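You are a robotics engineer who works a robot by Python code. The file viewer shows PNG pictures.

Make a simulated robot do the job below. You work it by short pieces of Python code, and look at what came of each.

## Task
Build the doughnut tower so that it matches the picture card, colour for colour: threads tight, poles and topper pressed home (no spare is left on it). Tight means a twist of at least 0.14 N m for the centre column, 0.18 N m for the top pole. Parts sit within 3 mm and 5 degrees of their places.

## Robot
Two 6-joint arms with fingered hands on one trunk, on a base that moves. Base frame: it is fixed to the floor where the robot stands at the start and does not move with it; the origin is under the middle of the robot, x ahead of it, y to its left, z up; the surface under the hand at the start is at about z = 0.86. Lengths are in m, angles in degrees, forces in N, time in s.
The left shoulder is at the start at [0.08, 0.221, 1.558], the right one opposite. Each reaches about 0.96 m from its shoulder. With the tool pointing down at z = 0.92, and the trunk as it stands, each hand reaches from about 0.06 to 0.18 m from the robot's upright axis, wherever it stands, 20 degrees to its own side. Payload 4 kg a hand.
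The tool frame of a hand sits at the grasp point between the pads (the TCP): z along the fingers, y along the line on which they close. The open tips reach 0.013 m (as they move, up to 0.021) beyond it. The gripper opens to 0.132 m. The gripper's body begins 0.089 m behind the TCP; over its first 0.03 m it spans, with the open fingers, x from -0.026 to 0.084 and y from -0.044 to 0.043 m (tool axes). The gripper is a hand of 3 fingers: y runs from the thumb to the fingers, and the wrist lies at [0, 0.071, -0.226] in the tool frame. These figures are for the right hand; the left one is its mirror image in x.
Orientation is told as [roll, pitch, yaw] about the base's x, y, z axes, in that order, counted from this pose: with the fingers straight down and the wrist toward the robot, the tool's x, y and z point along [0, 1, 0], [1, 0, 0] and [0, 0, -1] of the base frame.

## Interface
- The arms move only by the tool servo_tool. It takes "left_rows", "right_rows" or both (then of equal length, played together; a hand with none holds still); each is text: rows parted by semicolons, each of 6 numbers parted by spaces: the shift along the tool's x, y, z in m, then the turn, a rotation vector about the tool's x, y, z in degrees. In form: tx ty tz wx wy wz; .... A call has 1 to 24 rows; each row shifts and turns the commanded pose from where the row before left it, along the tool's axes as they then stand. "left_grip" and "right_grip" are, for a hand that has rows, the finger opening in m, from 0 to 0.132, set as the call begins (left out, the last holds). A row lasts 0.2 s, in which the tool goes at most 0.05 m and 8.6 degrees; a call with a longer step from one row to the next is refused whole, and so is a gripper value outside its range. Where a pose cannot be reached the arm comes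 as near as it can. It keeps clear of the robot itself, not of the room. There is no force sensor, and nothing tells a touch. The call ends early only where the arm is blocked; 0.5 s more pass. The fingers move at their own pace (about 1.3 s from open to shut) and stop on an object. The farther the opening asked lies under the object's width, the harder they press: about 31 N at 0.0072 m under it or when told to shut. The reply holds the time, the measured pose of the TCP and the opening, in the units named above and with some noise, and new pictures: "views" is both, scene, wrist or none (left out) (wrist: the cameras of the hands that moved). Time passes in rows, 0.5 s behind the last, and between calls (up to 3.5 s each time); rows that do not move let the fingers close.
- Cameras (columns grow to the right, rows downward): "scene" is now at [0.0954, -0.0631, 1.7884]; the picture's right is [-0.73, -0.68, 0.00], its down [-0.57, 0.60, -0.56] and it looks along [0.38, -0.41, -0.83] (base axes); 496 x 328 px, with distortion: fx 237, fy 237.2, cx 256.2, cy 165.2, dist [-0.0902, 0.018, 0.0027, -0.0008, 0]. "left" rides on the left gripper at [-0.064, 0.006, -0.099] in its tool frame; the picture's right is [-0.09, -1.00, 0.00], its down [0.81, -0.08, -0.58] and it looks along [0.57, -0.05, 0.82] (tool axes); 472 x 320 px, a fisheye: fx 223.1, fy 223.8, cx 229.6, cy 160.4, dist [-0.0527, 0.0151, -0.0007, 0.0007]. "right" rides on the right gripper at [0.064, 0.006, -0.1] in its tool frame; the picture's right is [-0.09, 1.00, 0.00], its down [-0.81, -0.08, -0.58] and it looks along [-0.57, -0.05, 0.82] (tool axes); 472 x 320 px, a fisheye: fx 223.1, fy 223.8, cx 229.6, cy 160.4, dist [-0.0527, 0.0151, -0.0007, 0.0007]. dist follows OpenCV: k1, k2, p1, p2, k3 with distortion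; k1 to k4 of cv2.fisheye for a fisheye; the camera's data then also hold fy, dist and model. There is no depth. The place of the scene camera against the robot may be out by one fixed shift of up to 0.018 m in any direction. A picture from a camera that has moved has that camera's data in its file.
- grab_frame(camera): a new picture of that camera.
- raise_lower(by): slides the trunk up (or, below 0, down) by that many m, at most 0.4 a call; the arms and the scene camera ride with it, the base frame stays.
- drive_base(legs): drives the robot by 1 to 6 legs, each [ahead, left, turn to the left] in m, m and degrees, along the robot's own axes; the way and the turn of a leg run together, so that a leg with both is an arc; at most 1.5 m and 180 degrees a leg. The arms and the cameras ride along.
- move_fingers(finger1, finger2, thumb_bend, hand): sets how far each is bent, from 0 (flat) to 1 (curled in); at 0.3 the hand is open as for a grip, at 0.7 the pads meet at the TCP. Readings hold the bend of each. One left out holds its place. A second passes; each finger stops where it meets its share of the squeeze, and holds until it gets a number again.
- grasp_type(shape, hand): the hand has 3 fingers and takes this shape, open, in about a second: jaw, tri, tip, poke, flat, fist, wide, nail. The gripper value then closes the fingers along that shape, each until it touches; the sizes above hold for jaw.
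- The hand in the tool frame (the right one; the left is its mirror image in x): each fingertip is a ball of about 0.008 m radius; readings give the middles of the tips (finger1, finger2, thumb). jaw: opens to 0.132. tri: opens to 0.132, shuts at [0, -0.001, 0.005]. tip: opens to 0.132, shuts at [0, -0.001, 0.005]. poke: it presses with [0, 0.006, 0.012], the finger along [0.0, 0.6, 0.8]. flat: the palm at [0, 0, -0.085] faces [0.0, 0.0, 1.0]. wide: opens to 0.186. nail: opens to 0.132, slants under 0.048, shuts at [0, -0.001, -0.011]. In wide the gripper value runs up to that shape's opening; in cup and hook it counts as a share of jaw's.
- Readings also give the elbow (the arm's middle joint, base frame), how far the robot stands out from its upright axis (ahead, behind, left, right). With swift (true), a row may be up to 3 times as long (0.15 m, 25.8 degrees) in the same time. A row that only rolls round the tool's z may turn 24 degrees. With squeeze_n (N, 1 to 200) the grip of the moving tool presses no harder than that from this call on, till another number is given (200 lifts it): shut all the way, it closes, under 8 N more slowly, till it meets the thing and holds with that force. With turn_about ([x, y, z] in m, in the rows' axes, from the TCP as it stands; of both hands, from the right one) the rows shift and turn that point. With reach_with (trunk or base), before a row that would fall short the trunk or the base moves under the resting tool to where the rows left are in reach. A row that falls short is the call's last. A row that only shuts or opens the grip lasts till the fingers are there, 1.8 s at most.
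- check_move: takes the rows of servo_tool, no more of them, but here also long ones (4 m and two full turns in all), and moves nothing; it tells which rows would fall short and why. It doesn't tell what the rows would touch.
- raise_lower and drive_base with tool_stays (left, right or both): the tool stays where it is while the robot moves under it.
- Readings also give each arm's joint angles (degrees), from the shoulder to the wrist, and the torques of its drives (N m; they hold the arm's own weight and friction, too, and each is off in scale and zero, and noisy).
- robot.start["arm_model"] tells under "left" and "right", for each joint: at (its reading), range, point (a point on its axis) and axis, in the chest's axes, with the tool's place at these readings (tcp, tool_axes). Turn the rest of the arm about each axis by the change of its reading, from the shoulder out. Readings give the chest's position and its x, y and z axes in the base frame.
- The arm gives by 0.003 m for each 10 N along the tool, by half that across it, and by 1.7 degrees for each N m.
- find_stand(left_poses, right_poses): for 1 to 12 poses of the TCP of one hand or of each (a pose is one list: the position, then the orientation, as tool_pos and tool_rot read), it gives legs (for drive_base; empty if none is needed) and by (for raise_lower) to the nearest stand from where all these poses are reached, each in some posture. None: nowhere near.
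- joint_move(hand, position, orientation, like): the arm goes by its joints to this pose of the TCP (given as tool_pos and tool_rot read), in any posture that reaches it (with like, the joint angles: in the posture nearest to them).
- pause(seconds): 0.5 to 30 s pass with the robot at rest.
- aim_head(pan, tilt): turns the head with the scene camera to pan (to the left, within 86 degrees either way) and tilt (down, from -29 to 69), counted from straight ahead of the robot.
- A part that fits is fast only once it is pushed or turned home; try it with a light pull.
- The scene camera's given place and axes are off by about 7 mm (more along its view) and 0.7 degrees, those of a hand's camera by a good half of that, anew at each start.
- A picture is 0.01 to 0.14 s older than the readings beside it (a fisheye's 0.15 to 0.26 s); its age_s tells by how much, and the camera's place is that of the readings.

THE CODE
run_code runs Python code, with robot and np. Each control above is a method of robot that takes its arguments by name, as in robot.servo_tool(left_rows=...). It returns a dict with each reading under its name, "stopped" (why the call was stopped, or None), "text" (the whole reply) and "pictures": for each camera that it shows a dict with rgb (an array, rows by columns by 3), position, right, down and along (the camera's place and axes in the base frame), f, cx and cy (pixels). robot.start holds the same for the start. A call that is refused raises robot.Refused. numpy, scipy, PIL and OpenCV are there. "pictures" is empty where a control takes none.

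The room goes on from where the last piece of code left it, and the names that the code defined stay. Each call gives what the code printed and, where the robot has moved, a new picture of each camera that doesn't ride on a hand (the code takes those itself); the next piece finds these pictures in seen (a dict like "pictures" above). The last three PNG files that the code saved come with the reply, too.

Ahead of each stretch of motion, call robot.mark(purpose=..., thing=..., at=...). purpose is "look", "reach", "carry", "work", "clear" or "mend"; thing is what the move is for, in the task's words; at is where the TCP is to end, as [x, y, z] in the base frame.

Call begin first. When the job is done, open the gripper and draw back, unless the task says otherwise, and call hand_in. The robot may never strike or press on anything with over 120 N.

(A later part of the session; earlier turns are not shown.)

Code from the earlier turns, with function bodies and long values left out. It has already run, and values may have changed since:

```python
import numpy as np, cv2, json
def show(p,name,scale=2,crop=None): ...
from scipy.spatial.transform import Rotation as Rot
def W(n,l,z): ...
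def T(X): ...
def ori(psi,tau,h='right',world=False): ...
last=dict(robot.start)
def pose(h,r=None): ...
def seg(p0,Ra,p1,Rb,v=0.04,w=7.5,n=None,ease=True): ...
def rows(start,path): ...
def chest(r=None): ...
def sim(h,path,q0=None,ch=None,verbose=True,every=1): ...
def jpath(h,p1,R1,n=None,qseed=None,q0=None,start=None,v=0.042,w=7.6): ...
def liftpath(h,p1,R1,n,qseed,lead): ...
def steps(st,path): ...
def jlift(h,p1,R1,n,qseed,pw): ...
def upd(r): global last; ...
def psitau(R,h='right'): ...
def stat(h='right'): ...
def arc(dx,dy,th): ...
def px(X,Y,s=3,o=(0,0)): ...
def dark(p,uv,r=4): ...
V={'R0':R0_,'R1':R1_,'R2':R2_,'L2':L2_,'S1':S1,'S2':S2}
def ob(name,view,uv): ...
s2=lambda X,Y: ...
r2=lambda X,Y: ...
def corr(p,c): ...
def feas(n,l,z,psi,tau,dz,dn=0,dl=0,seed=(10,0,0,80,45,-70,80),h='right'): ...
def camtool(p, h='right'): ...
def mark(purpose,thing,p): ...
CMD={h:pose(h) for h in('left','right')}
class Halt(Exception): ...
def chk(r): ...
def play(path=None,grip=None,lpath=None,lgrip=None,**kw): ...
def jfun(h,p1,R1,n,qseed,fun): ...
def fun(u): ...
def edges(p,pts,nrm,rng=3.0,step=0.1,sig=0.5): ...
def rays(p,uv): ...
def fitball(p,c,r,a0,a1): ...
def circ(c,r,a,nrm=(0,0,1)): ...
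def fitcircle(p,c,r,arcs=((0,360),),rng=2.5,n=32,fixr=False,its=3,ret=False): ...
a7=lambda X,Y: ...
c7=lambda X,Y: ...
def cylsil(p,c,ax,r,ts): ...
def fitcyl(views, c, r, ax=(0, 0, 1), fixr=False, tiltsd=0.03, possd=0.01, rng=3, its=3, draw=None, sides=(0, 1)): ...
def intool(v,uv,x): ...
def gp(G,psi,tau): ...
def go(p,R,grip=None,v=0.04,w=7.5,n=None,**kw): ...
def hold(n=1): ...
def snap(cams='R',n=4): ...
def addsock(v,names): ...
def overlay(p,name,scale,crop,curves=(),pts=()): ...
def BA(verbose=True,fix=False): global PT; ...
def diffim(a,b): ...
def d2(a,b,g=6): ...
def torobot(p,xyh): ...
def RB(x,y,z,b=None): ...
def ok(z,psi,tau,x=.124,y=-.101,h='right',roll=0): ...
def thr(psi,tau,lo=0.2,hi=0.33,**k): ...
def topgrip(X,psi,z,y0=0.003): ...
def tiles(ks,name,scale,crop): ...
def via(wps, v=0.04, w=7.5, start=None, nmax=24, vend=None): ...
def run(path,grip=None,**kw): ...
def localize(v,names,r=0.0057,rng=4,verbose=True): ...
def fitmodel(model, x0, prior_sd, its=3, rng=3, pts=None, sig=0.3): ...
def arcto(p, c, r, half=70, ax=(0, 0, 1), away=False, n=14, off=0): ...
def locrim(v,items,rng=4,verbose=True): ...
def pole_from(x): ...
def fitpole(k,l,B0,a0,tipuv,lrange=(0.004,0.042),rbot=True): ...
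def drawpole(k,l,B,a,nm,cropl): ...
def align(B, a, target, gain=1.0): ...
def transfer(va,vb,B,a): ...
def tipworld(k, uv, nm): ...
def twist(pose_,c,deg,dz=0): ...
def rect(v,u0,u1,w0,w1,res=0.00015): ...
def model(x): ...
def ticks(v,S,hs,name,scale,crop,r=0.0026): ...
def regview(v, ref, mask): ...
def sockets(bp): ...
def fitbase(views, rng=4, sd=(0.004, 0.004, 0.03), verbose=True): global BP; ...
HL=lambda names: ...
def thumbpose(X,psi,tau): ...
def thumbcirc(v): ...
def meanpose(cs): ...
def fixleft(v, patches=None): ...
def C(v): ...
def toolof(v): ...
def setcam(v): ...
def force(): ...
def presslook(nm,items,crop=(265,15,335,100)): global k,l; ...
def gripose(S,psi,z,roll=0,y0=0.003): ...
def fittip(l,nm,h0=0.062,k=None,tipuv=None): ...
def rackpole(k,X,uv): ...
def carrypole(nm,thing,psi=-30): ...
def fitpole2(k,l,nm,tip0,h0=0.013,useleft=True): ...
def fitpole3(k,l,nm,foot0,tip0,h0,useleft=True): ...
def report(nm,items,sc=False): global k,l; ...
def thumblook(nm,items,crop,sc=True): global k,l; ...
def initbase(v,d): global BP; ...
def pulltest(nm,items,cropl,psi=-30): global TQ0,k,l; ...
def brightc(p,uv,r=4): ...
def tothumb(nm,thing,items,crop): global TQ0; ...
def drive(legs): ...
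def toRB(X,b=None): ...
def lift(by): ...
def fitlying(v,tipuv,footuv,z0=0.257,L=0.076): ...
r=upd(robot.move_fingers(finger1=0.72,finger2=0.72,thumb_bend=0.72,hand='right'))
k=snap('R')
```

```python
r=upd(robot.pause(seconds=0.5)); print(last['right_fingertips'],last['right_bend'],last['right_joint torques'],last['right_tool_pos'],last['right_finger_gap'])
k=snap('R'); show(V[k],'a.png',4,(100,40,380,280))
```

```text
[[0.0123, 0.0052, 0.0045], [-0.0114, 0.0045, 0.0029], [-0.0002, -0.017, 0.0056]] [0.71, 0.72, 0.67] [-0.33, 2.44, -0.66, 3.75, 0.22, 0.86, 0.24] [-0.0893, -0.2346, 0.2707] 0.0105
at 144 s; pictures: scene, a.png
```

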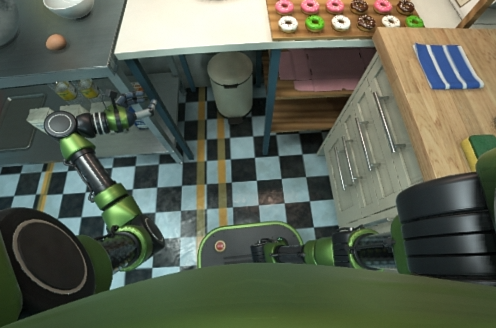

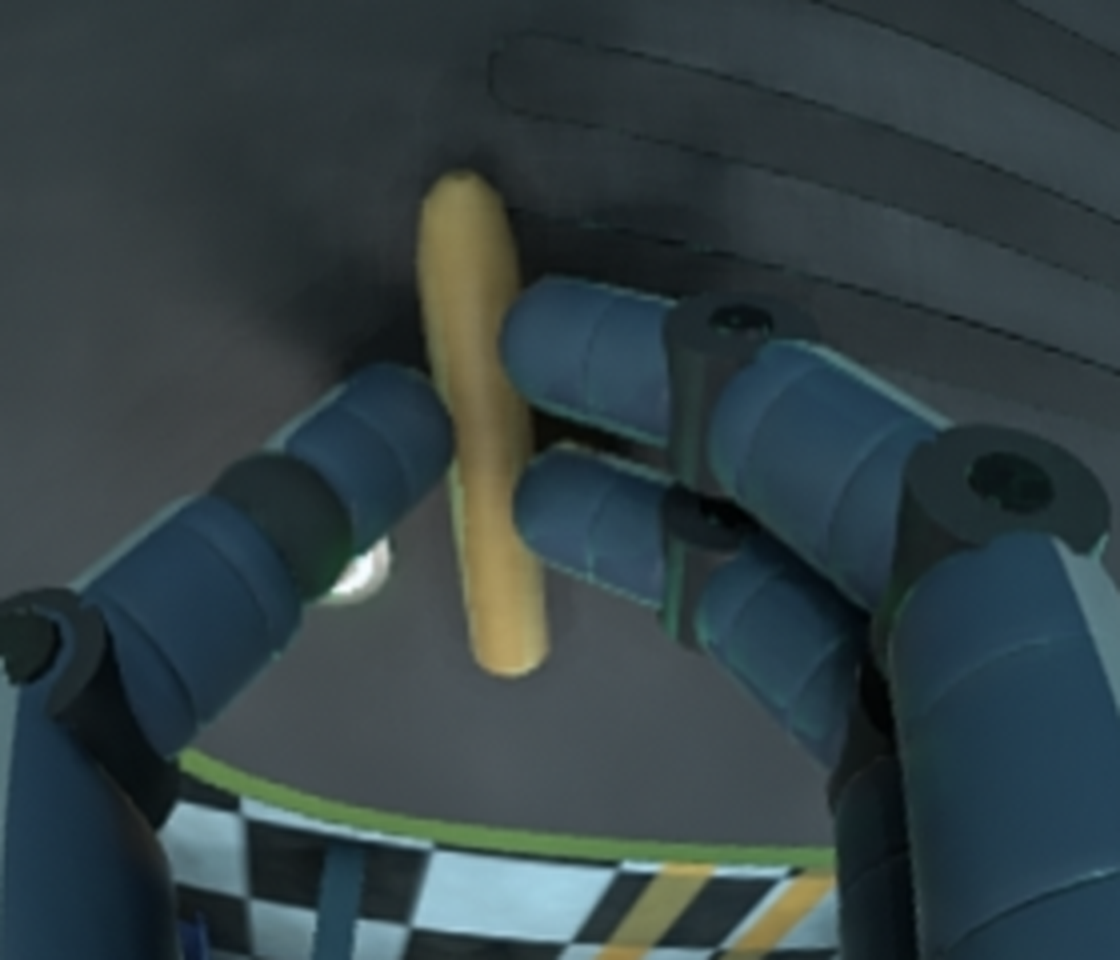

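```python
p,R=CMD['right']
play([(p+[0,0,z],R) for z in(0.003,0.008,0.014)]); stat(); print(last['right_fingertips'],last['right_bend'],last['right_joint torques'])
k=snap('R'); show(V[k],'a.png',4,(100,40,380,280))
```

```text
right T [-0.0269 -0.2487  0.2827] psi,tau,roll [-163.3    0.     0. ] err mm [ 0.8 -0.3  1. ] deg [ 0.25 -0.13  0.1 ] gap 0.005 q [-84.2, -13.0, 0.0, 61.0, -14.1, -86.1, -16.2] chest z 1.14 t 145.5
[[0.0119, 0.001, 0.0015], [-0.0119, 0.0029, 0.0013], [0.0001, -0.0138, 0.0036]] [0.73, 0.73, 0.67] [-0.16, 1.52, -0.45, 4.31, -0.16, -0.66, 0.1]
at 146 s; pictures: scene, a.png
```

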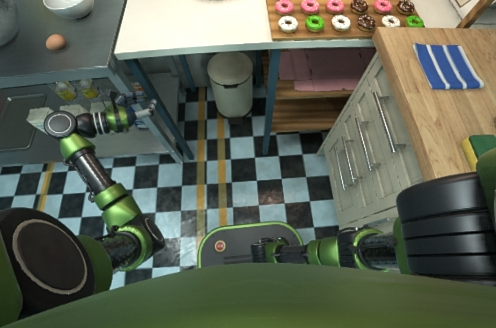

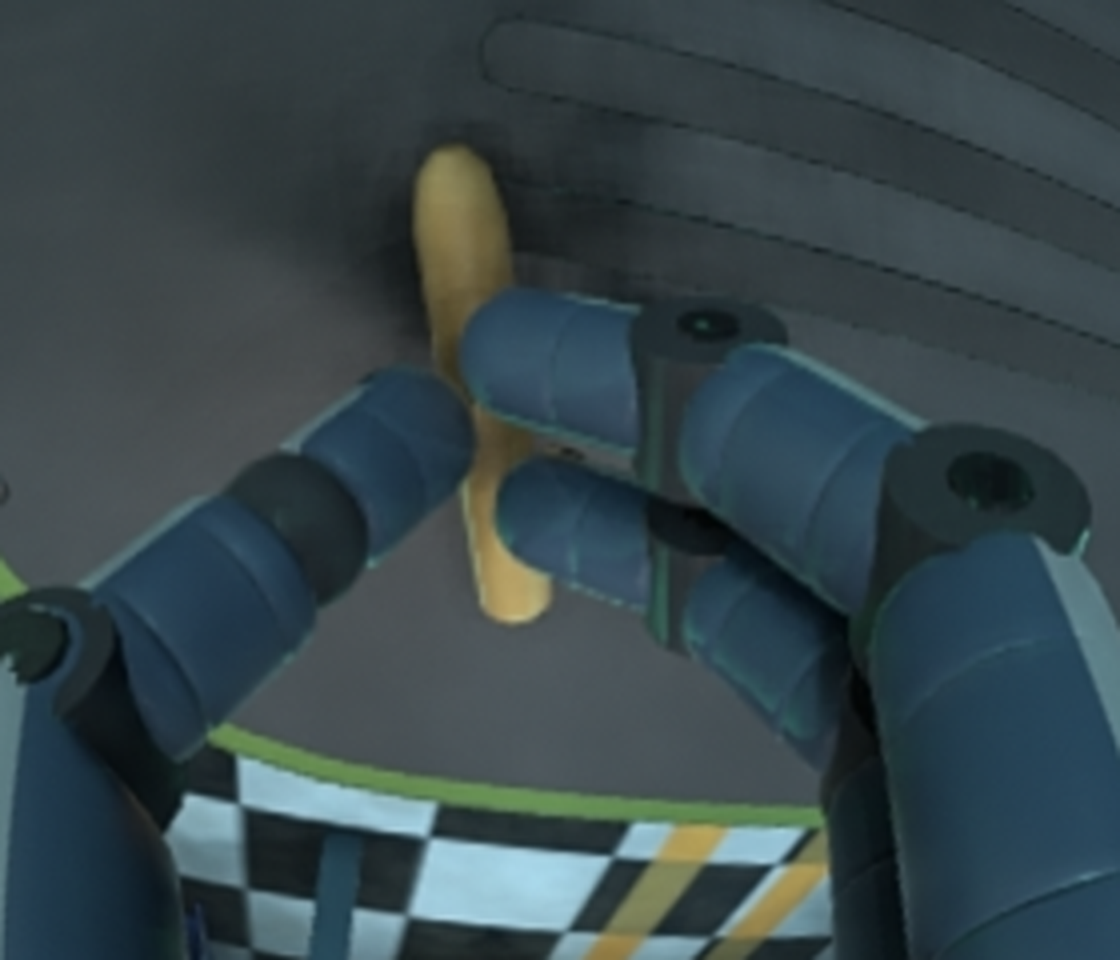

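```python
play(hold(),0.026,squeeze_n=20); stat(); print(last['right_fingertips'],last['right_bend'],last['right_shape'])
k=snap('R'); show(V[k],'a.png',8,(140,60,310,220)); print(k)
print(robot.check_move(right_rows='0 0 0.04 0 0 0')['text'])
```

```text
right T [-0.0268 -0.2485  0.2828] psi,tau,roll [-163.3    0.     0. ] err mm [ 0.9 -0.2  1.1] deg [ 0.25 -0.13  0.1 ] gap 0.0284 q [-84.2, -13.0, 0.0, 61.0, -14.1, -86.2, -16.1] chest z 1.14 t 146.4
[[0.0124, 0.0208, -0.0107], [-0.012, 0.0204, -0.0104], [-0.0004, -0.0244, -0.0118]] [0.68, 0.67, 0.48] nail
R77
right hand would fall short: row 1 (row 1: the arm would meet the robot's body; short by 0.016 m and 0.0 degrees; no clear posture reaches the last pose from here; it does with the base -0.141 m ahead and 0.141 to the left and the trunk moved by -0.15; with reach_with the robot looks for a place from which the rows are in reach)
right fingertips at the last pose, as now bent (base frame): [[-0.102, -0.214, 0.253], [-0.078, -0.213, 0.253], [-0.088, -0.259, 0.254]]
at 146 s; pictures: scene, a.png
```

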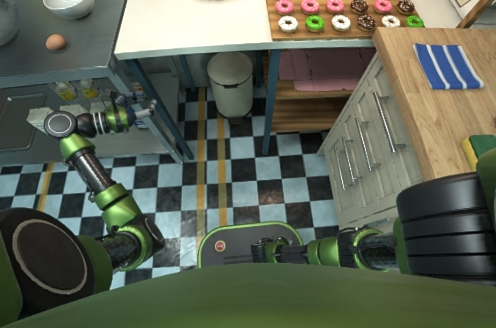

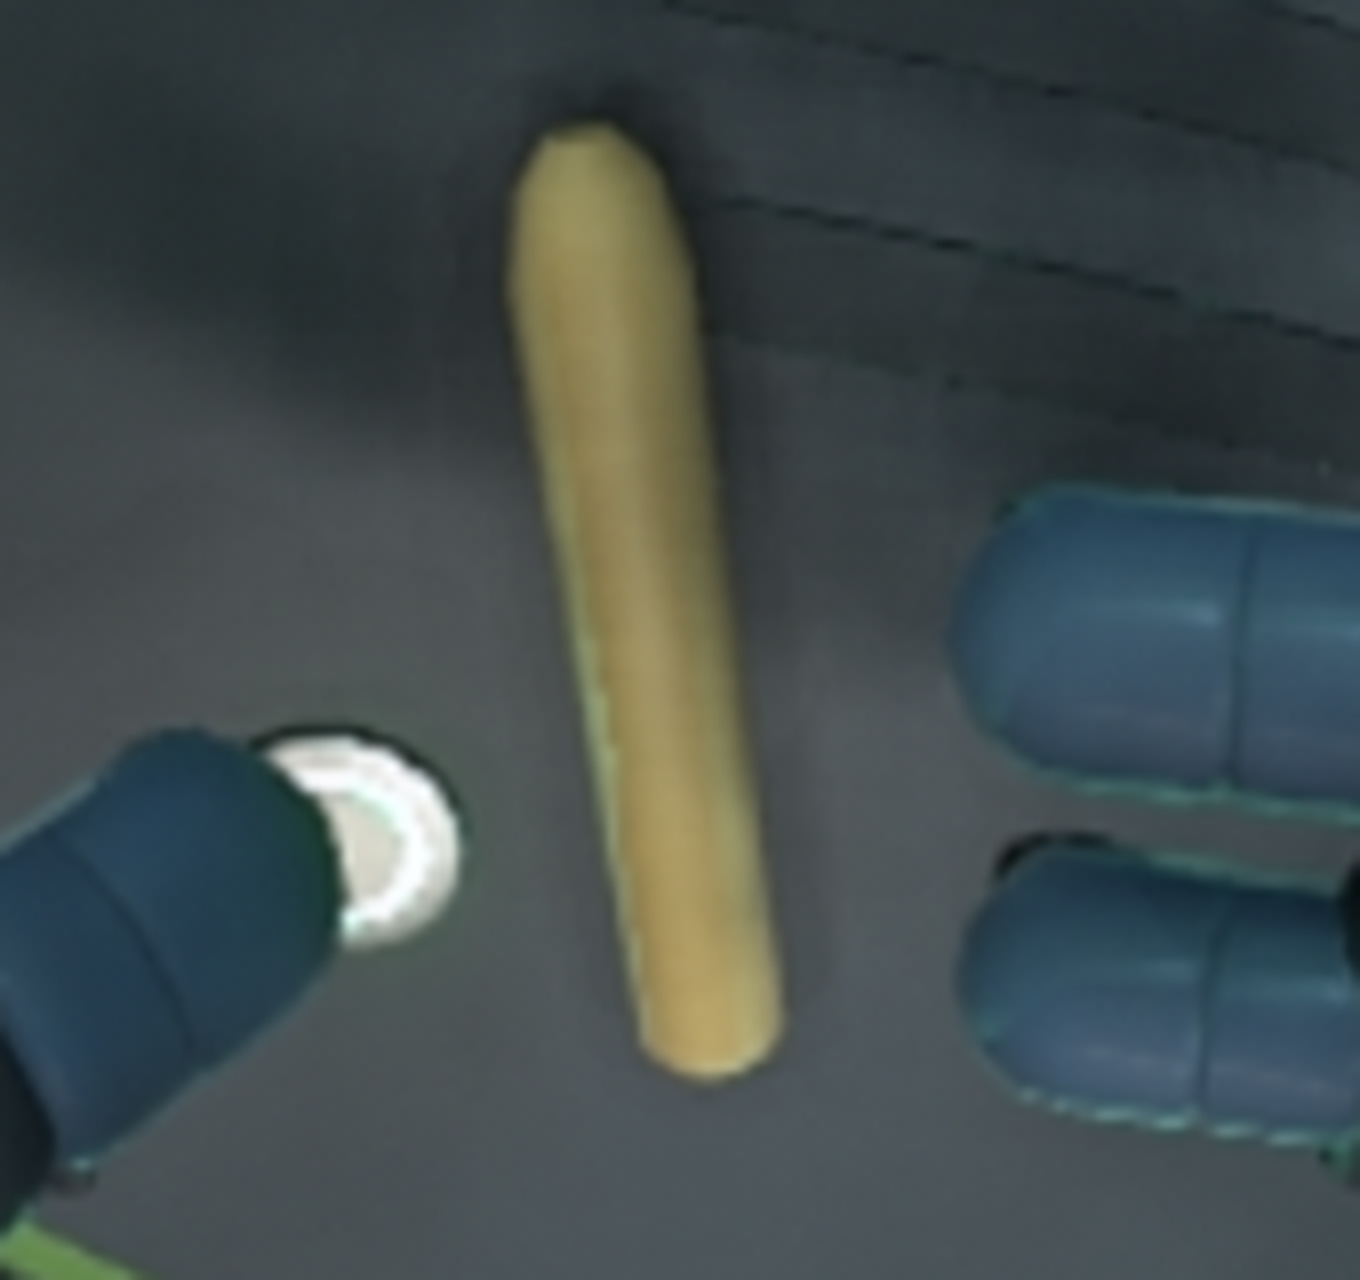

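```python
B,a=fitlying('R77',px(583,130,8,(140,60)),px(711,1030,8,(140,60)))
def maxdown(Rg,pxy=None,grip=None):
    p,R=CMD['right']; p1=p.copy()
    if pxy is not None: p1[:2]=pxy[:2]
    lo,hi=0.0,0.04
    kw={} if grip is None else {'right_grip':grip}
    for _ in range(7):
        d=(lo+hi)/2
        t=robot.check_move(right_rows=rows(CMD['right'],[(p1,Rg),(p1-[0,0,d],Rg)]),**kw)['text']
        if t.startswith('every'): lo=d
        else: hi=d
    return lo
p,R=CMD['right']; tp=np.array(last['right_fingertips'])
for roll in(-15,-10,-5,0,5,10,15):
    Rg=R@Rot.from_euler('x',roll,degrees=True).as_matrix(); d=maxdown(Rg)
    print(roll,round(d*1000,1),'tips z',((p[2]-d+(tp@Rg.T)[:,2])*1000).round(1))
```

```text
R77 foot [-0.0439 -0.2359  0.2604] dr -0.18 [0.38, 0.23, 0.18] tool z 0.2834 foot in tool [-44.7  -5.   23.1] axis [ 1.    -0.02  -0.002]
-15 19.7 tips z [277.7 277.2 267.2]
-10 21.6 tips z [274.3 273.8 267.6]
-5 23.4 tips z [270.7 270.3 268. ]
0 26.3 tips z [266.1 265.7 267.3]
5 25.9 tips z [264.6 264.2 269.7]
10 23.1 tips z [265.5 265.2 274.5]
15 21.9 tips z [264.7 264.5 277.6]
at 146 s; pictures: scene
```

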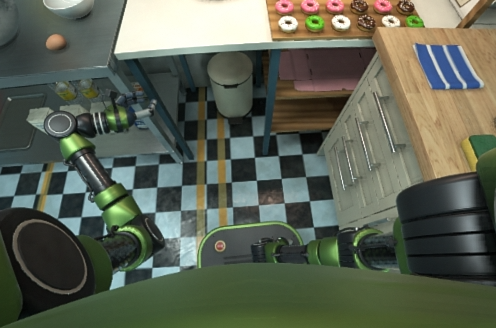

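```python
p,R=CMD['right']
Rg=R@Rot.from_euler('z',-1.1,degrees=True).as_matrix()@Rot.from_euler('x',2,degrees=True).as_matrix()
pg=p+R@np.array([0.001,-0.0052,0]); pg[2]=p[2]
d=maxdown(Rg,pg); print(d)
d-=0.0018
play([(pg-[0,0,z],Rg) for z in(0.006,0.014,0.020,d-0.0015,d)],0.02); stat(); print(last['right_fingertips'],last['right_joint torques'])
k=snap('R'); show(V[k],'a.png',8,(140,60,310,240)); print(k)
```

```text
0.027187500000000003
right T [-0.0274 -0.2545  0.2583] psi,tau,roll [-162.    -0.2   -2.2] err mm [-0.2 -0.8  2. ] deg [ 0.12 -0.39  0.31] gap 0.0202 q [-85.8, -8.2, 0.0, 49.6, -14.8, -81.6, -14.2] chest z 1.14 t 147.7
[[0.012, 0.0181, -0.0107], [-0.0125, 0.0176, -0.0107], [-0.0001, -0.0191, -0.0121]] [-0.02, 3.16, -0.58, 3.54, -0.21, -0.52, 0.08]
R78
at 148 s; pictures: scene, a.png
```

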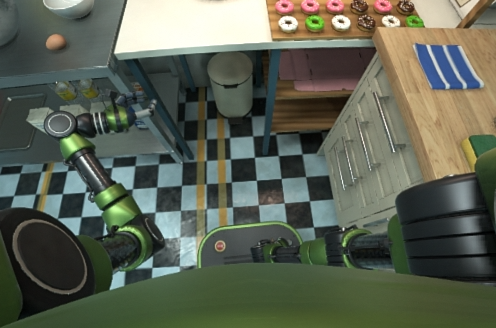

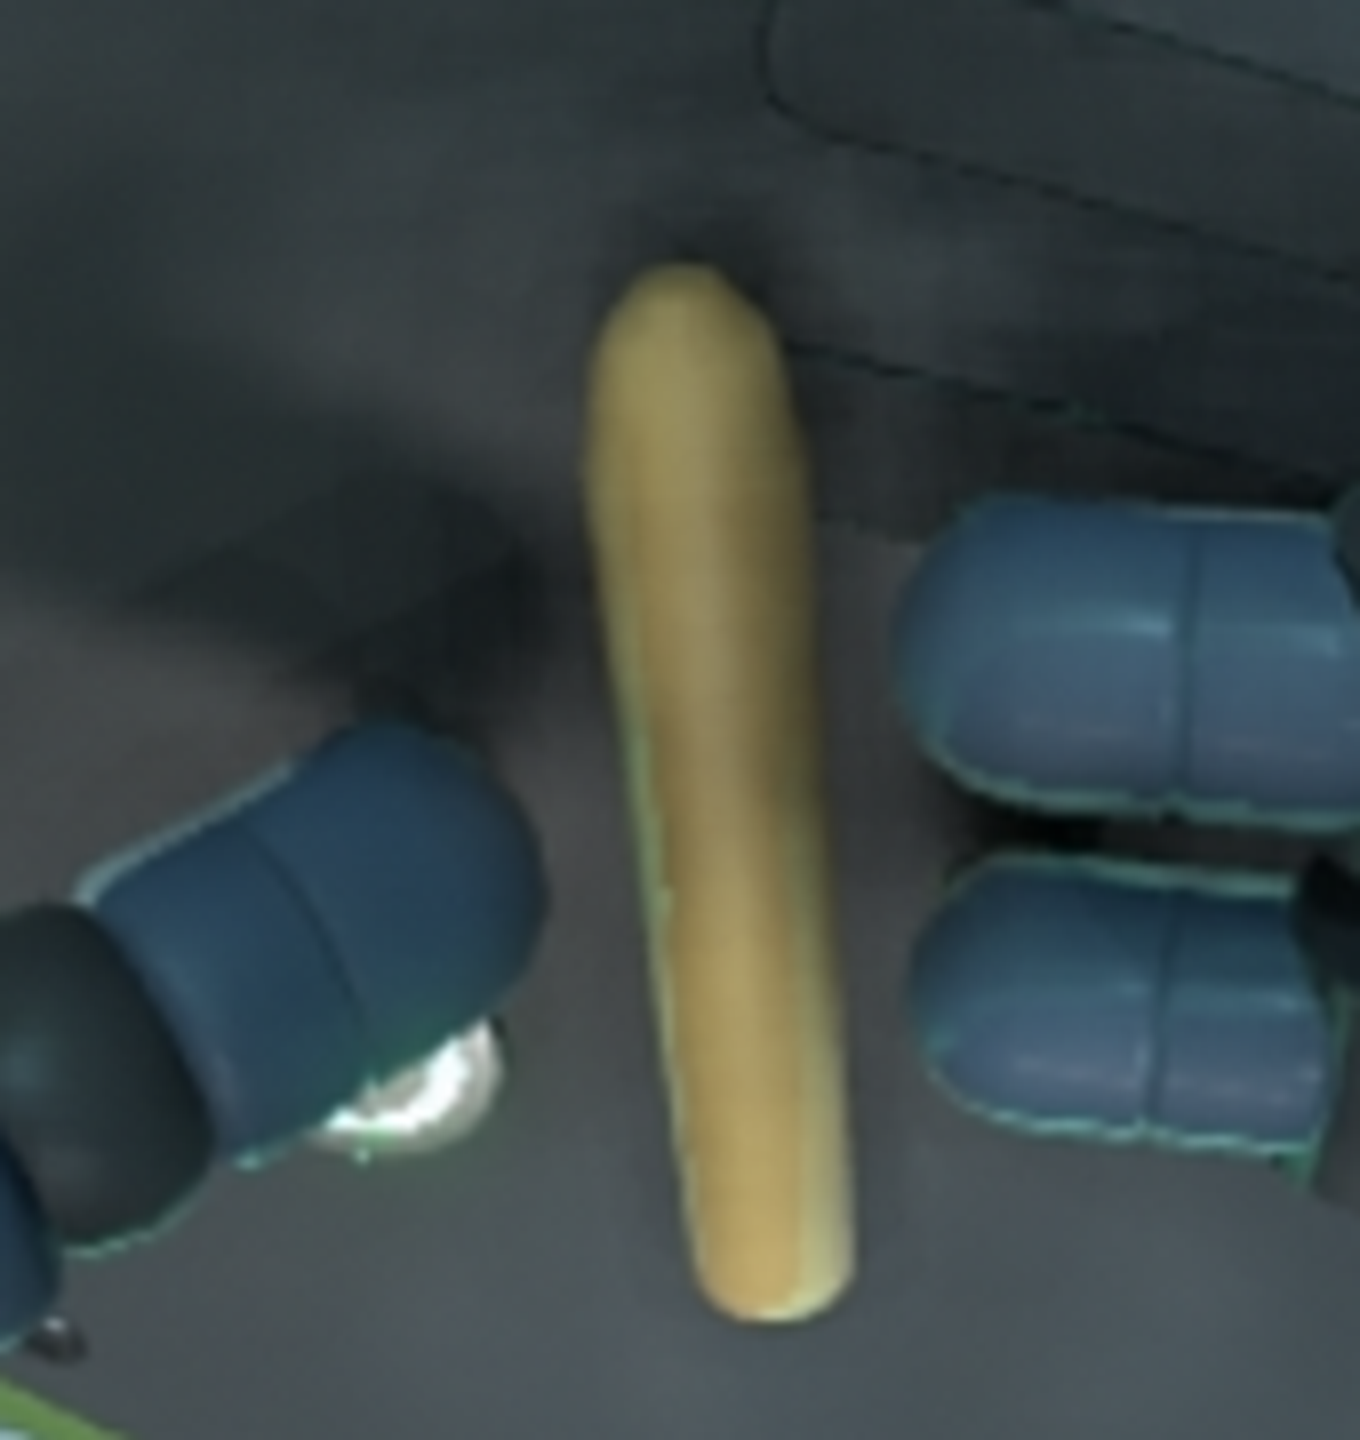

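```python
B,a=fitlying('R78',px(682,278,8,(140,60)),px(775,1265,8,(140,60)))
play(hold(),0.0,squeeze_n=3); stat(); print(last['right_fingertips'],last['right_joint torques'])
k=snap('R'); show(V[k],'a.png',8,(140,60,310,240)); print(k)
```

```text
R78 foot [-0.0436 -0.2382  0.2584] dr -0.15 [0.54, 0.36, 0.11] tool z 0.2574 foot in tool [-47.6  -0.4  -0.9] axis [ 1.     0.002 -0.002]
right T [-0.0272 -0.2545  0.2583] psi,tau,roll [-162.    -0.2   -2.2] err mm [-0.1 -0.9  2. ] deg [ 0.12 -0.39  0.31] gap 0.0054 q [-85.8, -8.2, 0.0, 49.6, -14.8, -81.6, -14.3] chest z 1.14 t 149.0
[[0.0114, 0.0111, -0.0113], [-0.0126, 0.0115, -0.0116], [-0.0001, -0.0105, -0.0131]] [-0.34, 3.04, -0.81, 3.37, -0.11, -0.59, 0.16]
R79
at 149 s; pictures: scene, a.png
```

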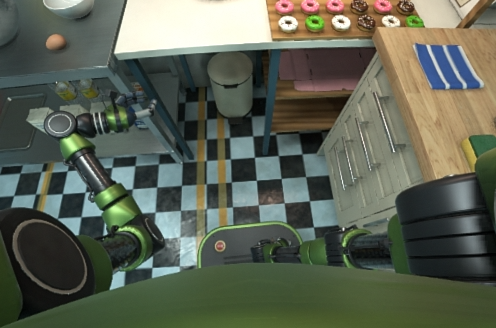

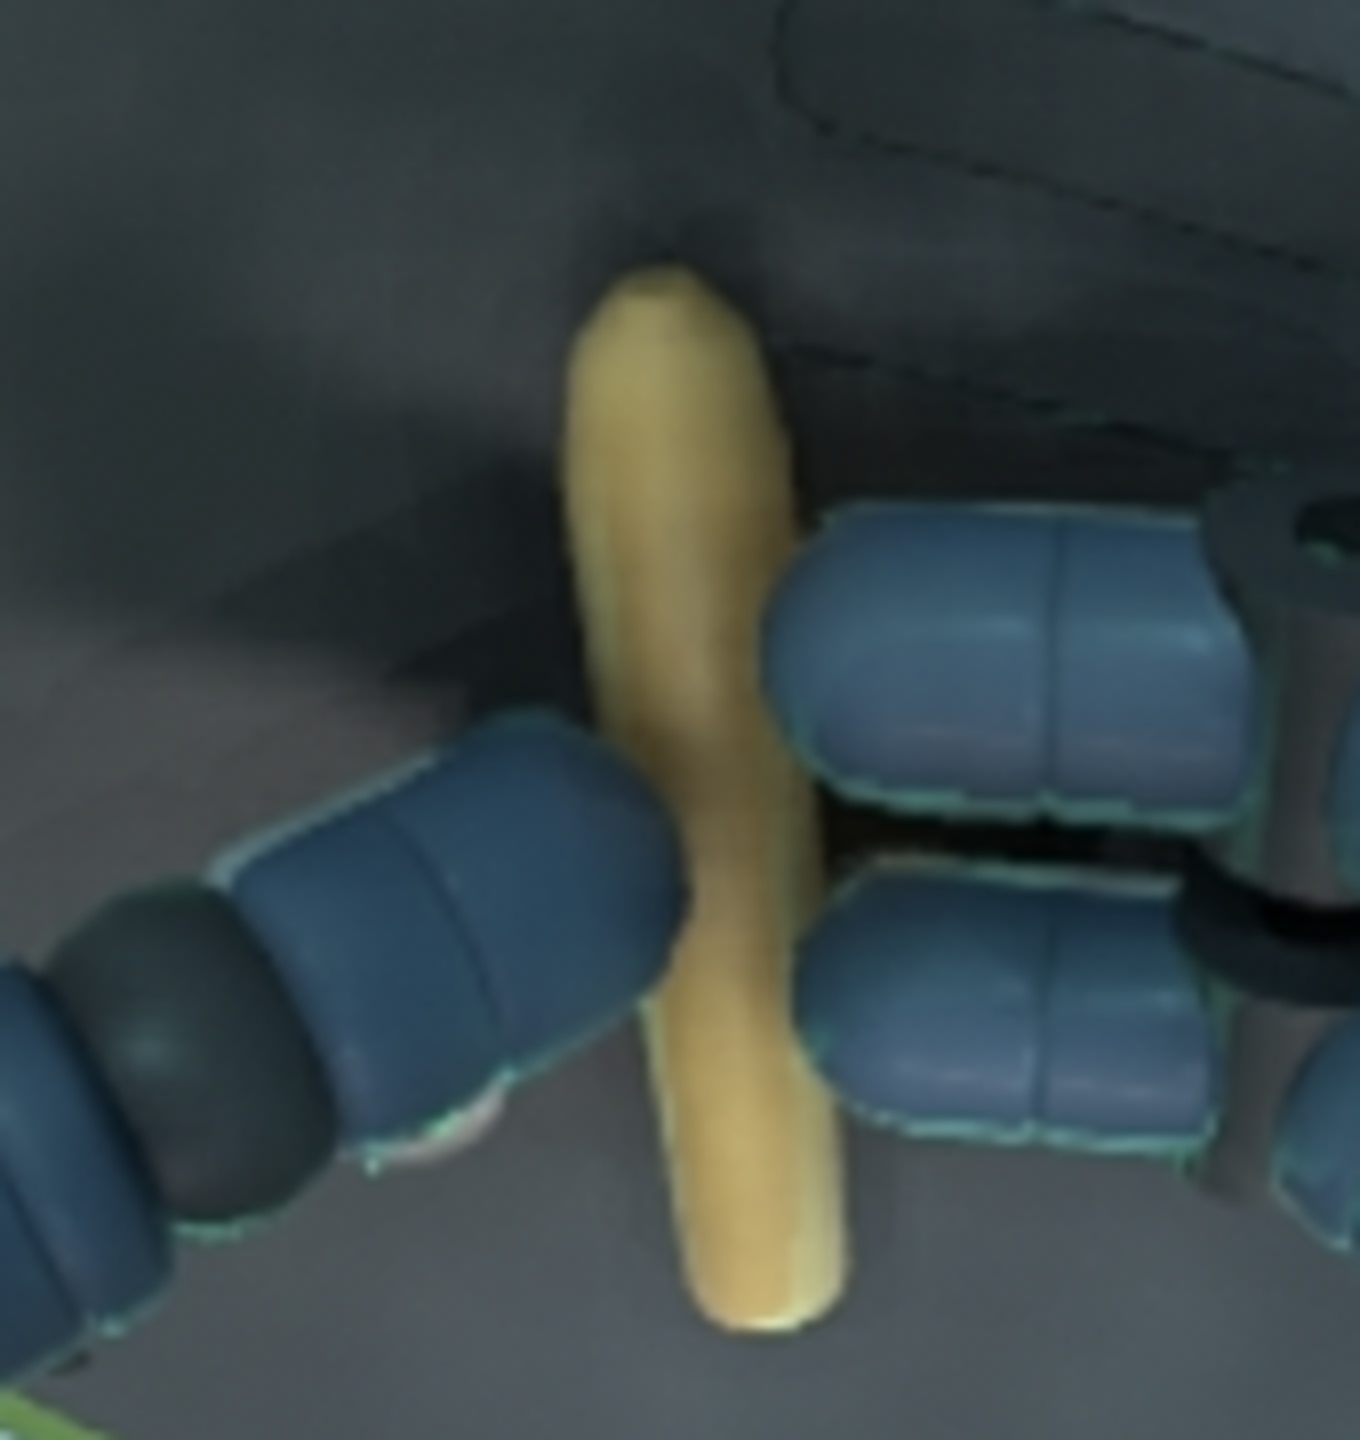

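```python
p,R=CMD['right']
play([(p+[0,0,z],R) for z in(0.003,0.008,0.014)]); stat(); print(last['right_fingertips'],last['right_bend'],last['right_joint torques'])
k=snap('R'); show(V[k],'a.png',8,(140,60,310,240)); print(k)
```

```text
right T [-0.0277 -0.2544  0.2723] psi,tau,roll [-161.9   -0.1   -2.2] err mm [-0.5 -0.8  2. ] deg [ 0.09 -0.29  0.4 ] gap 0.0 q [-85.8, -10.6, 0.0, 55.3, -14.7, -84.9, -15.1] chest z 1.14 t 150.2
[[0.0121, 0.0063, -0.0091], [-0.0123, 0.0066, -0.0101], [0.0, -0.0062, -0.0119]] [0.75, 0.75, 0.61] [-0.18, 1.94, -0.63, 4.03, -0.17, -0.61, 0.15]
R80
at 150 s; pictures: scene, a.png
```

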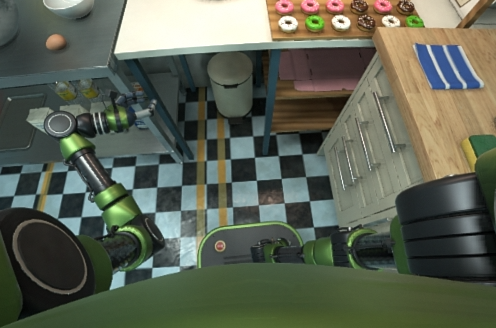

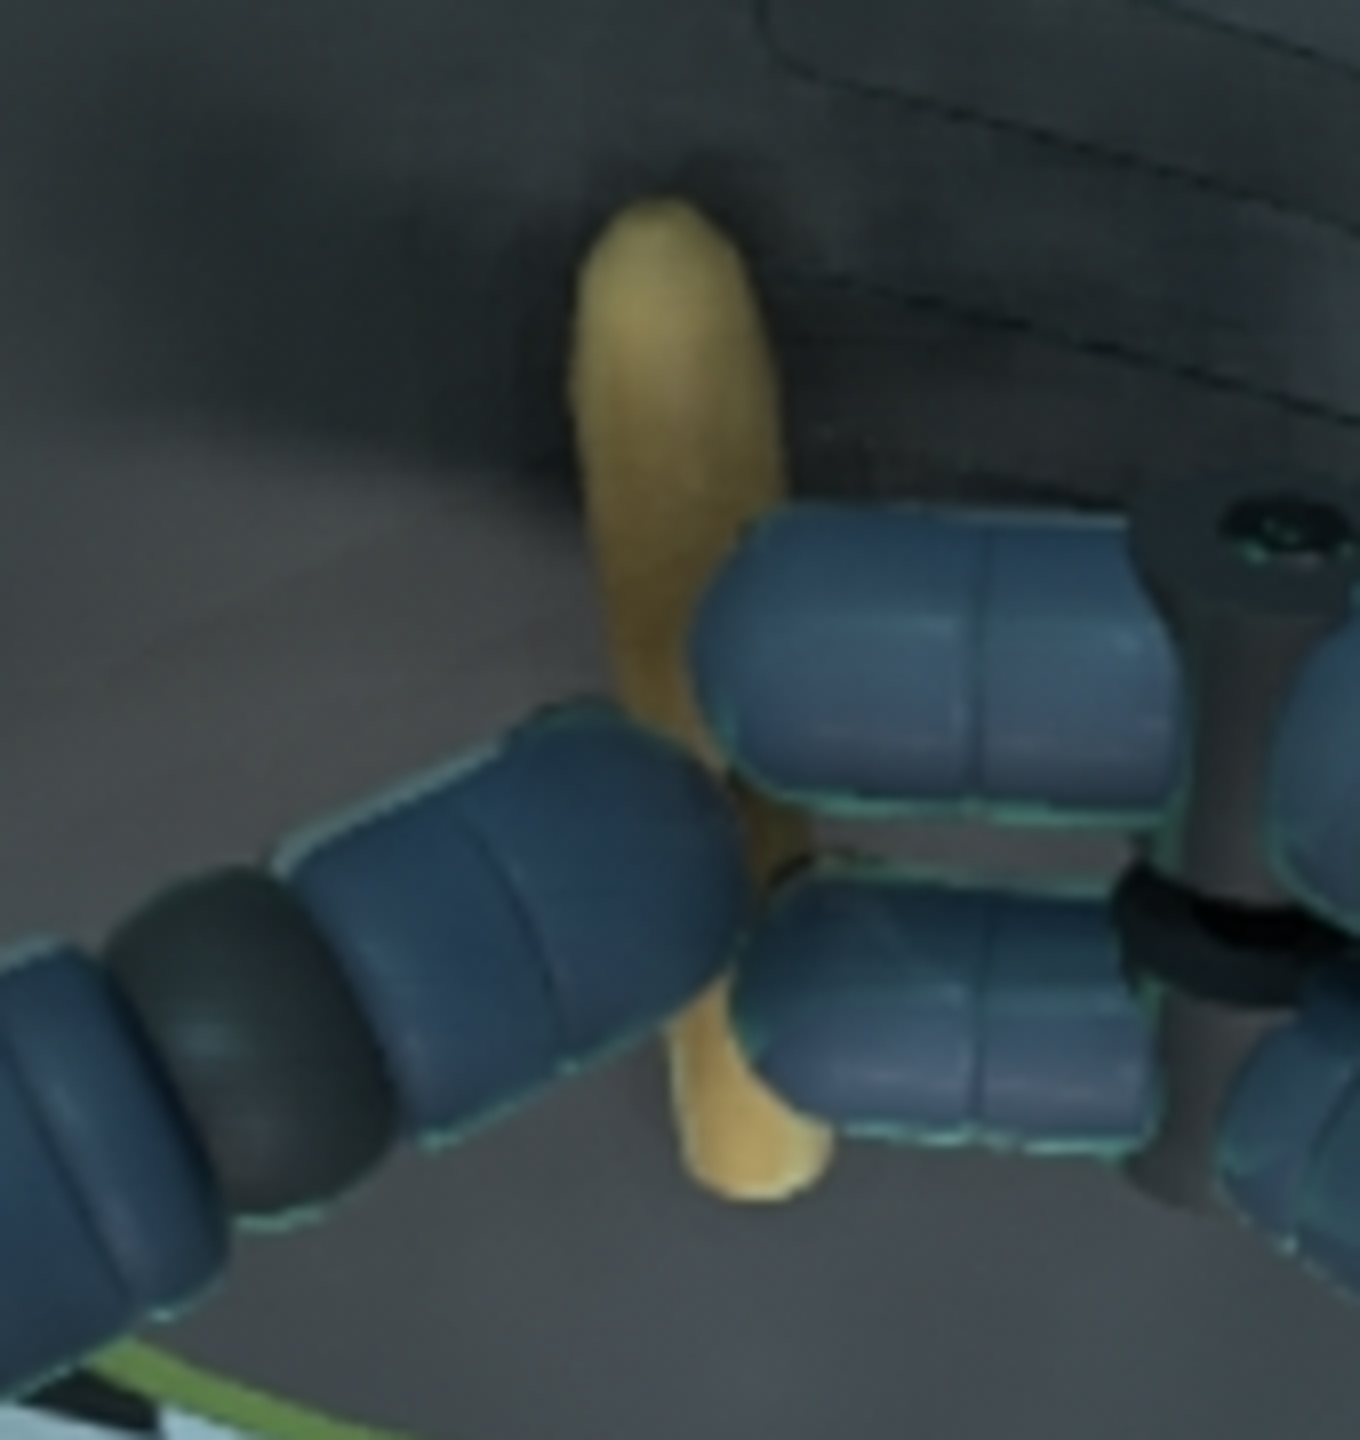

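```python
p,R=CMD['right']
play(hold(),0.021,squeeze_n=20)
k=snap('R'); B,a=fitlying(k,px(655,210,8,(140,60)),px(757,1148,8,(140,60)))
pt,Rt=toolof(k); f=(B-pt)@Rt; at=a@Rt; y0=f[1]-f[0]*at[1]-0.014*Rt[2,1]*(-1); print(y0,at)
pg=p+R@np.array([0,f[1]-f[0]*at[1]+0.0005,0]); pg[2]=p[2]
Rg=Rot.from_euler('z',-np.arcsin(at[1])).as_matrix()@R
d=maxdown(Rg,pg)-0.0022; print(d)
play([(pg-[0,0,z],Rg) for z in(0.004,0.009,d-0.0015,d)],0.021,squeeze_n=5); stat(); print(last['right_fingertips'],last['right_joint torques'])
k=snap('R'); show(V[k],'a.png',8,(140,60,310,240)); print(k)
```

```text
R81 foot [-0.0422 -0.2387  0.26  ] dr -0.17 [0.36, 0.3, 0.15] tool z 0.2711 foot in tool [-47.3  -1.1  11.2] axis [ 1.    -0.004 -0.002]
-0.0017404809168949423 [ 1.     -0.0035 -0.0018]
0.013425
right T [-0.0279 -0.2558  0.2585] psi,tau,roll [-162.    -0.2   -2.2] err mm [-1.  -1.5  1.6] deg [ 0.12 -0.39  0.11] gap 0.021 q [-85.8, -8.2, 0.0, 49.5, -14.8, -81.6, -14.2] chest z 1.14 t 152.4
[[0.0119, 0.0192, -0.0109], [-0.0118, 0.0193, -0.0114], [0.0003, -0.0193, -0.0116]] [-0.29, 3.16, -0.63, 3.5, -0.14, -0.5, 0.21]
R82
at 152 s; pictures: scene, a.png
```

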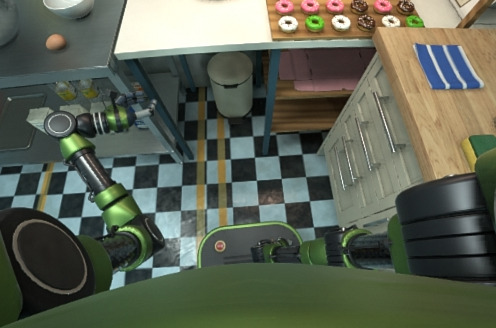

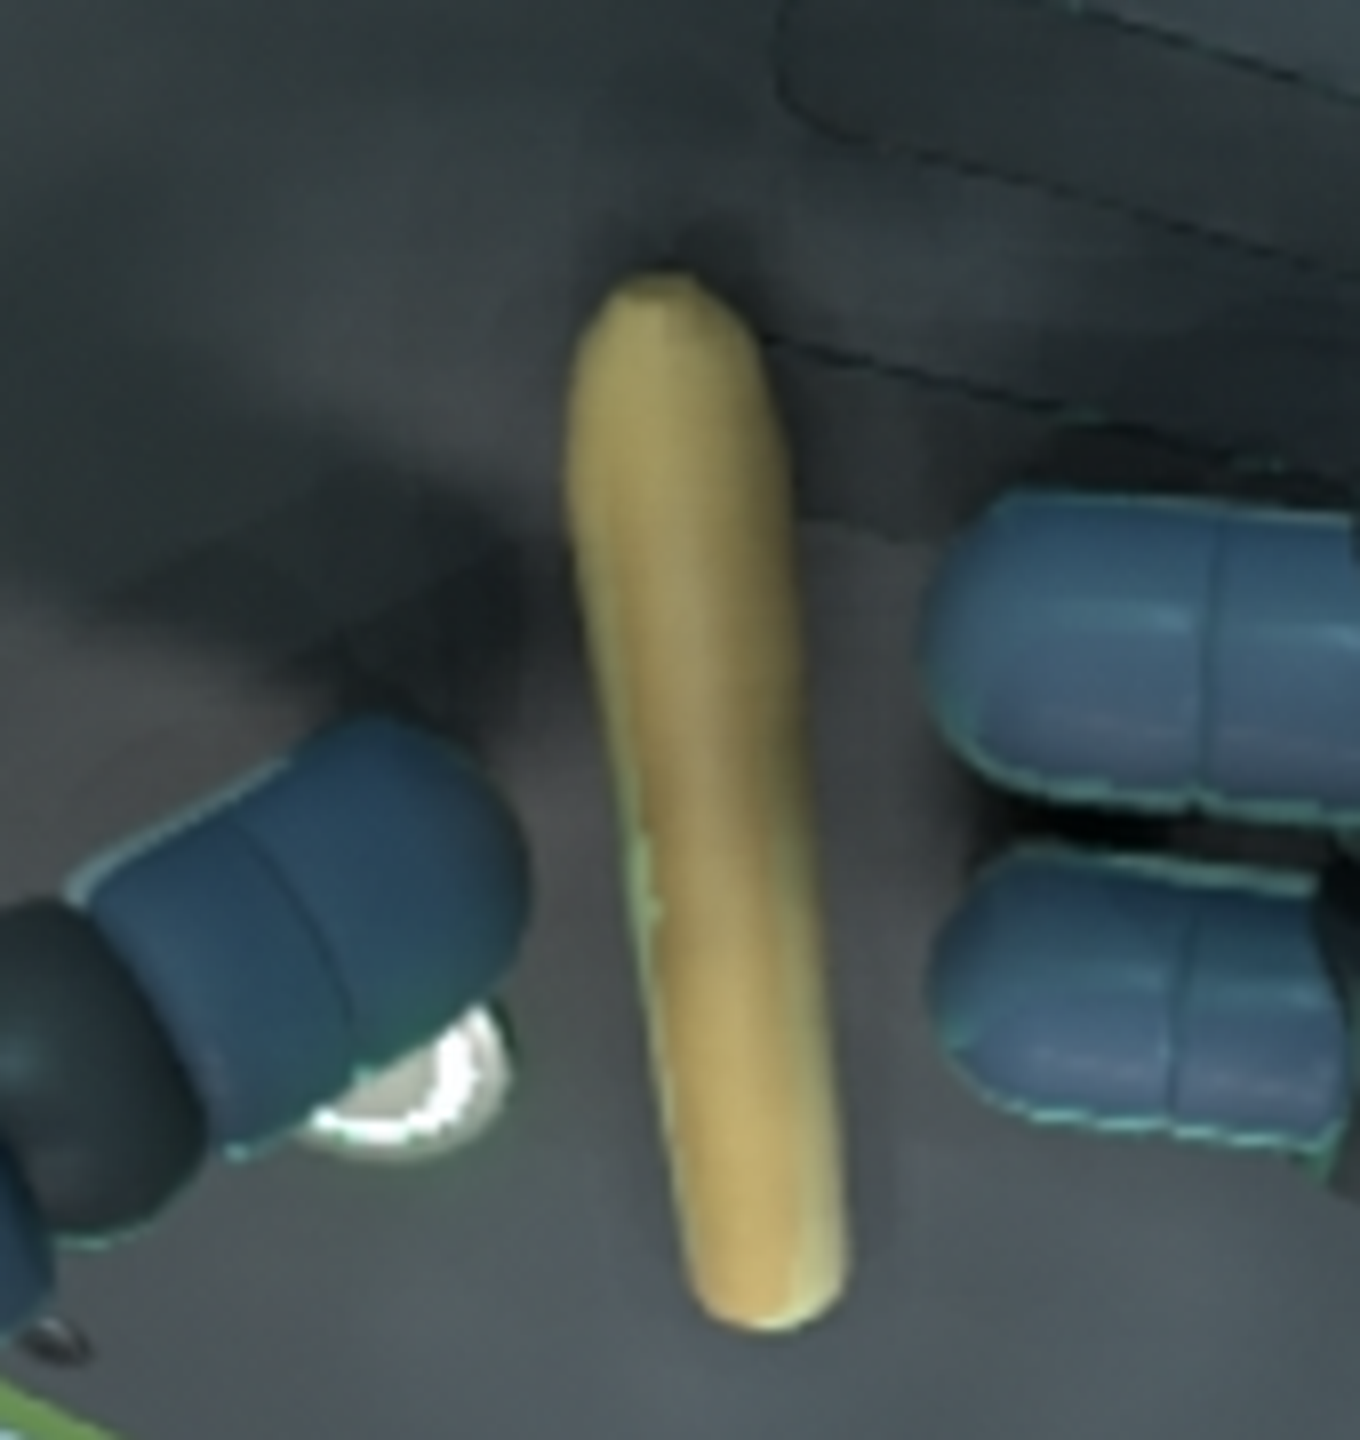

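```python
r=upd(robot.move_fingers(finger1=0.64,finger2=0.64,thumb_bend=0.64,hand='right')); chk(r); print(last['right_fingertips'],last['right_bend'],last['right_joint torques'],last['right_tool_pos'],last['right_finger_gap'])
k=snap('R'); k=snap('R'); show(V[k],'a.png',8,(140,60,310,240)); print(k)
```

```text
[[0.0123, 0.0133, -0.0074], [-0.0118, 0.0129, -0.0073], [0.0, -0.0129, -0.0082]] [0.71, 0.71, 0.58] [-0.18, 2.67, -0.69, 3.55, -0.1, -0.6, 0.14] [-0.091, -0.2404, 0.2583] 0.0132
R84
at 154 s; pictures: scene, a.png
```

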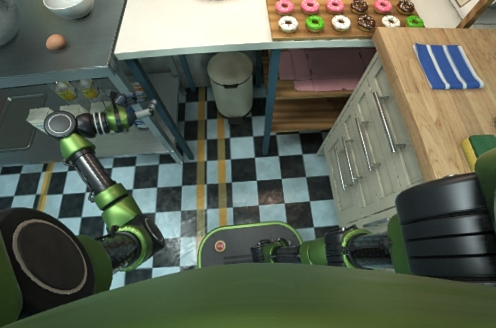

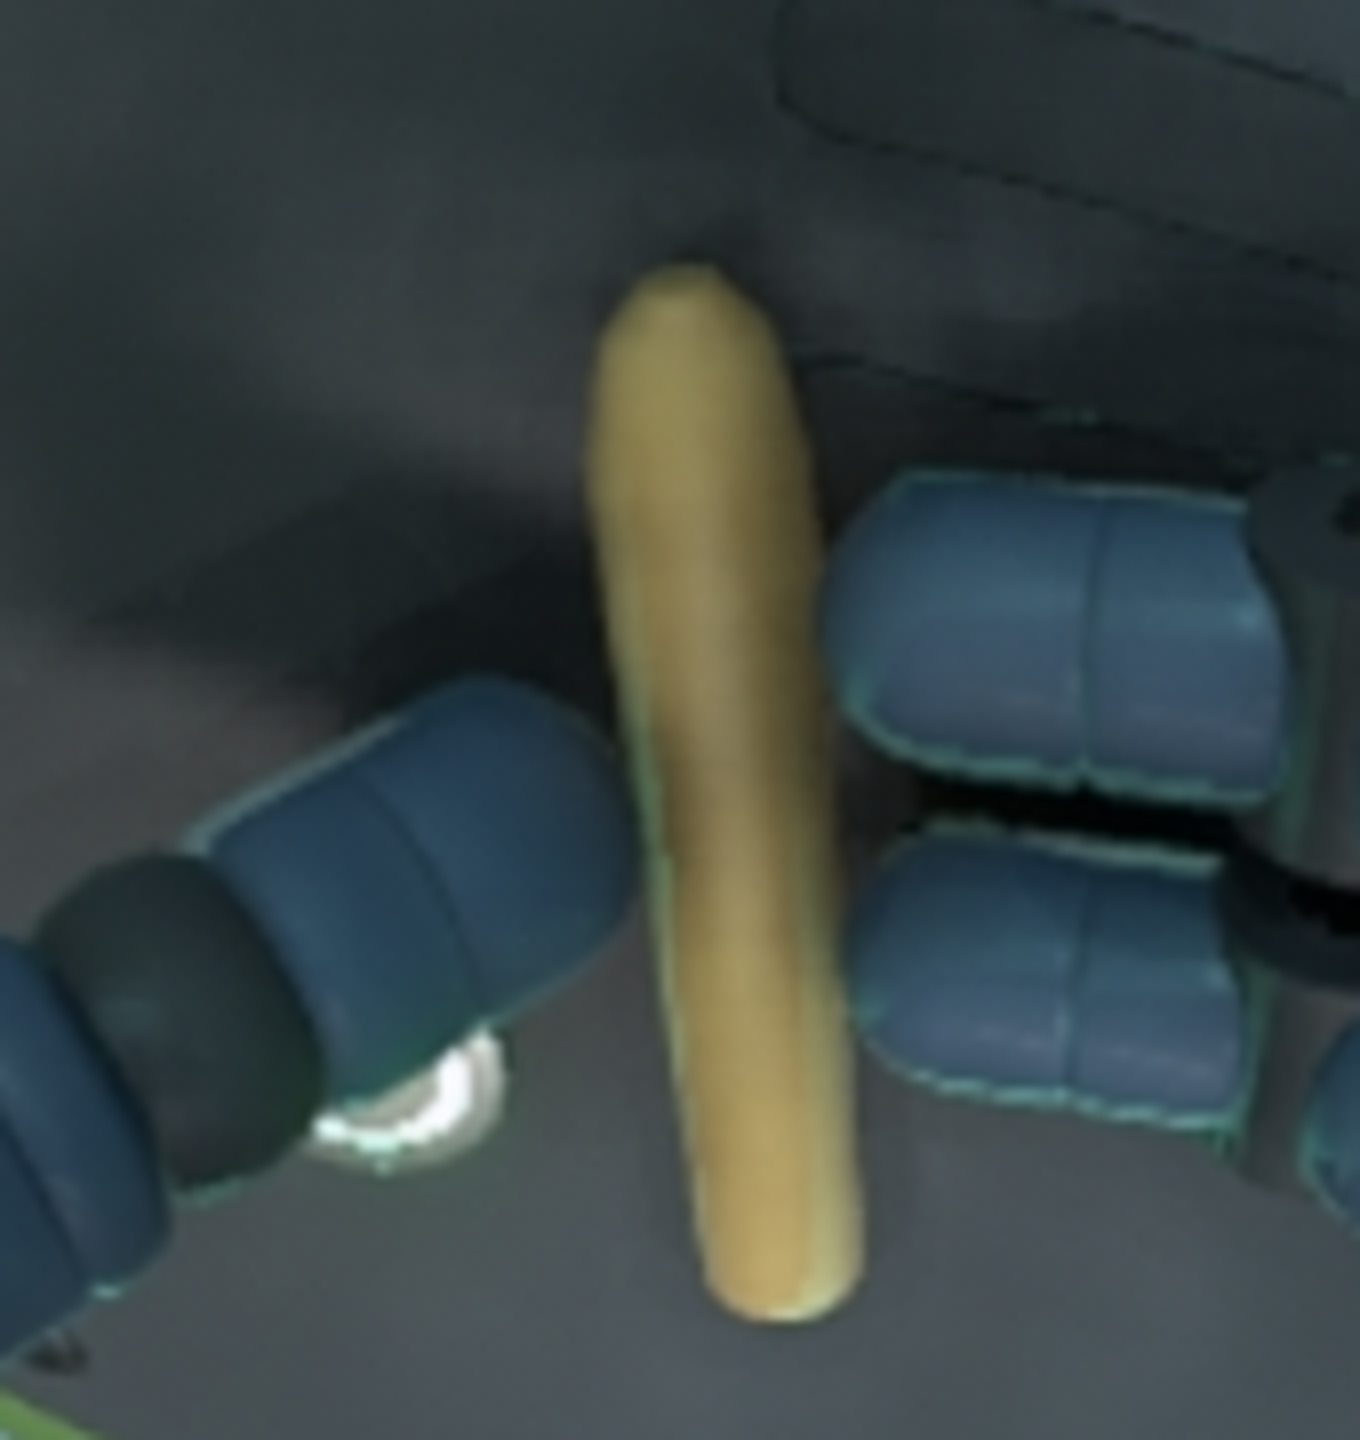

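```python
r=upd(robot.move_fingers(finger1=0.79,finger2=0.79,thumb_bend=0.76,hand='right')); chk(r); print(last['right_fingertips'],last['right_bend'],last['right_joint torques'],last['right_tool_pos'],last['right_finger_gap'])
k=snap('R'); k=snap('R'); show(V[k],'a.png',8,(140,60,310,240)); print(k)
```

```text
[[0.0124, 0.012, -0.0054], [-0.0124, 0.0124, -0.0049], [0.0005, -0.0124, -0.0053]] [0.71, 0.71, 0.6] [-0.43, 1.37, -0.48, 2.97, -0.03, 0.09, 0.18] [-0.091, -0.2378, 0.261] 0.0113
R86
at 155 s; pictures: scene, a.png
```

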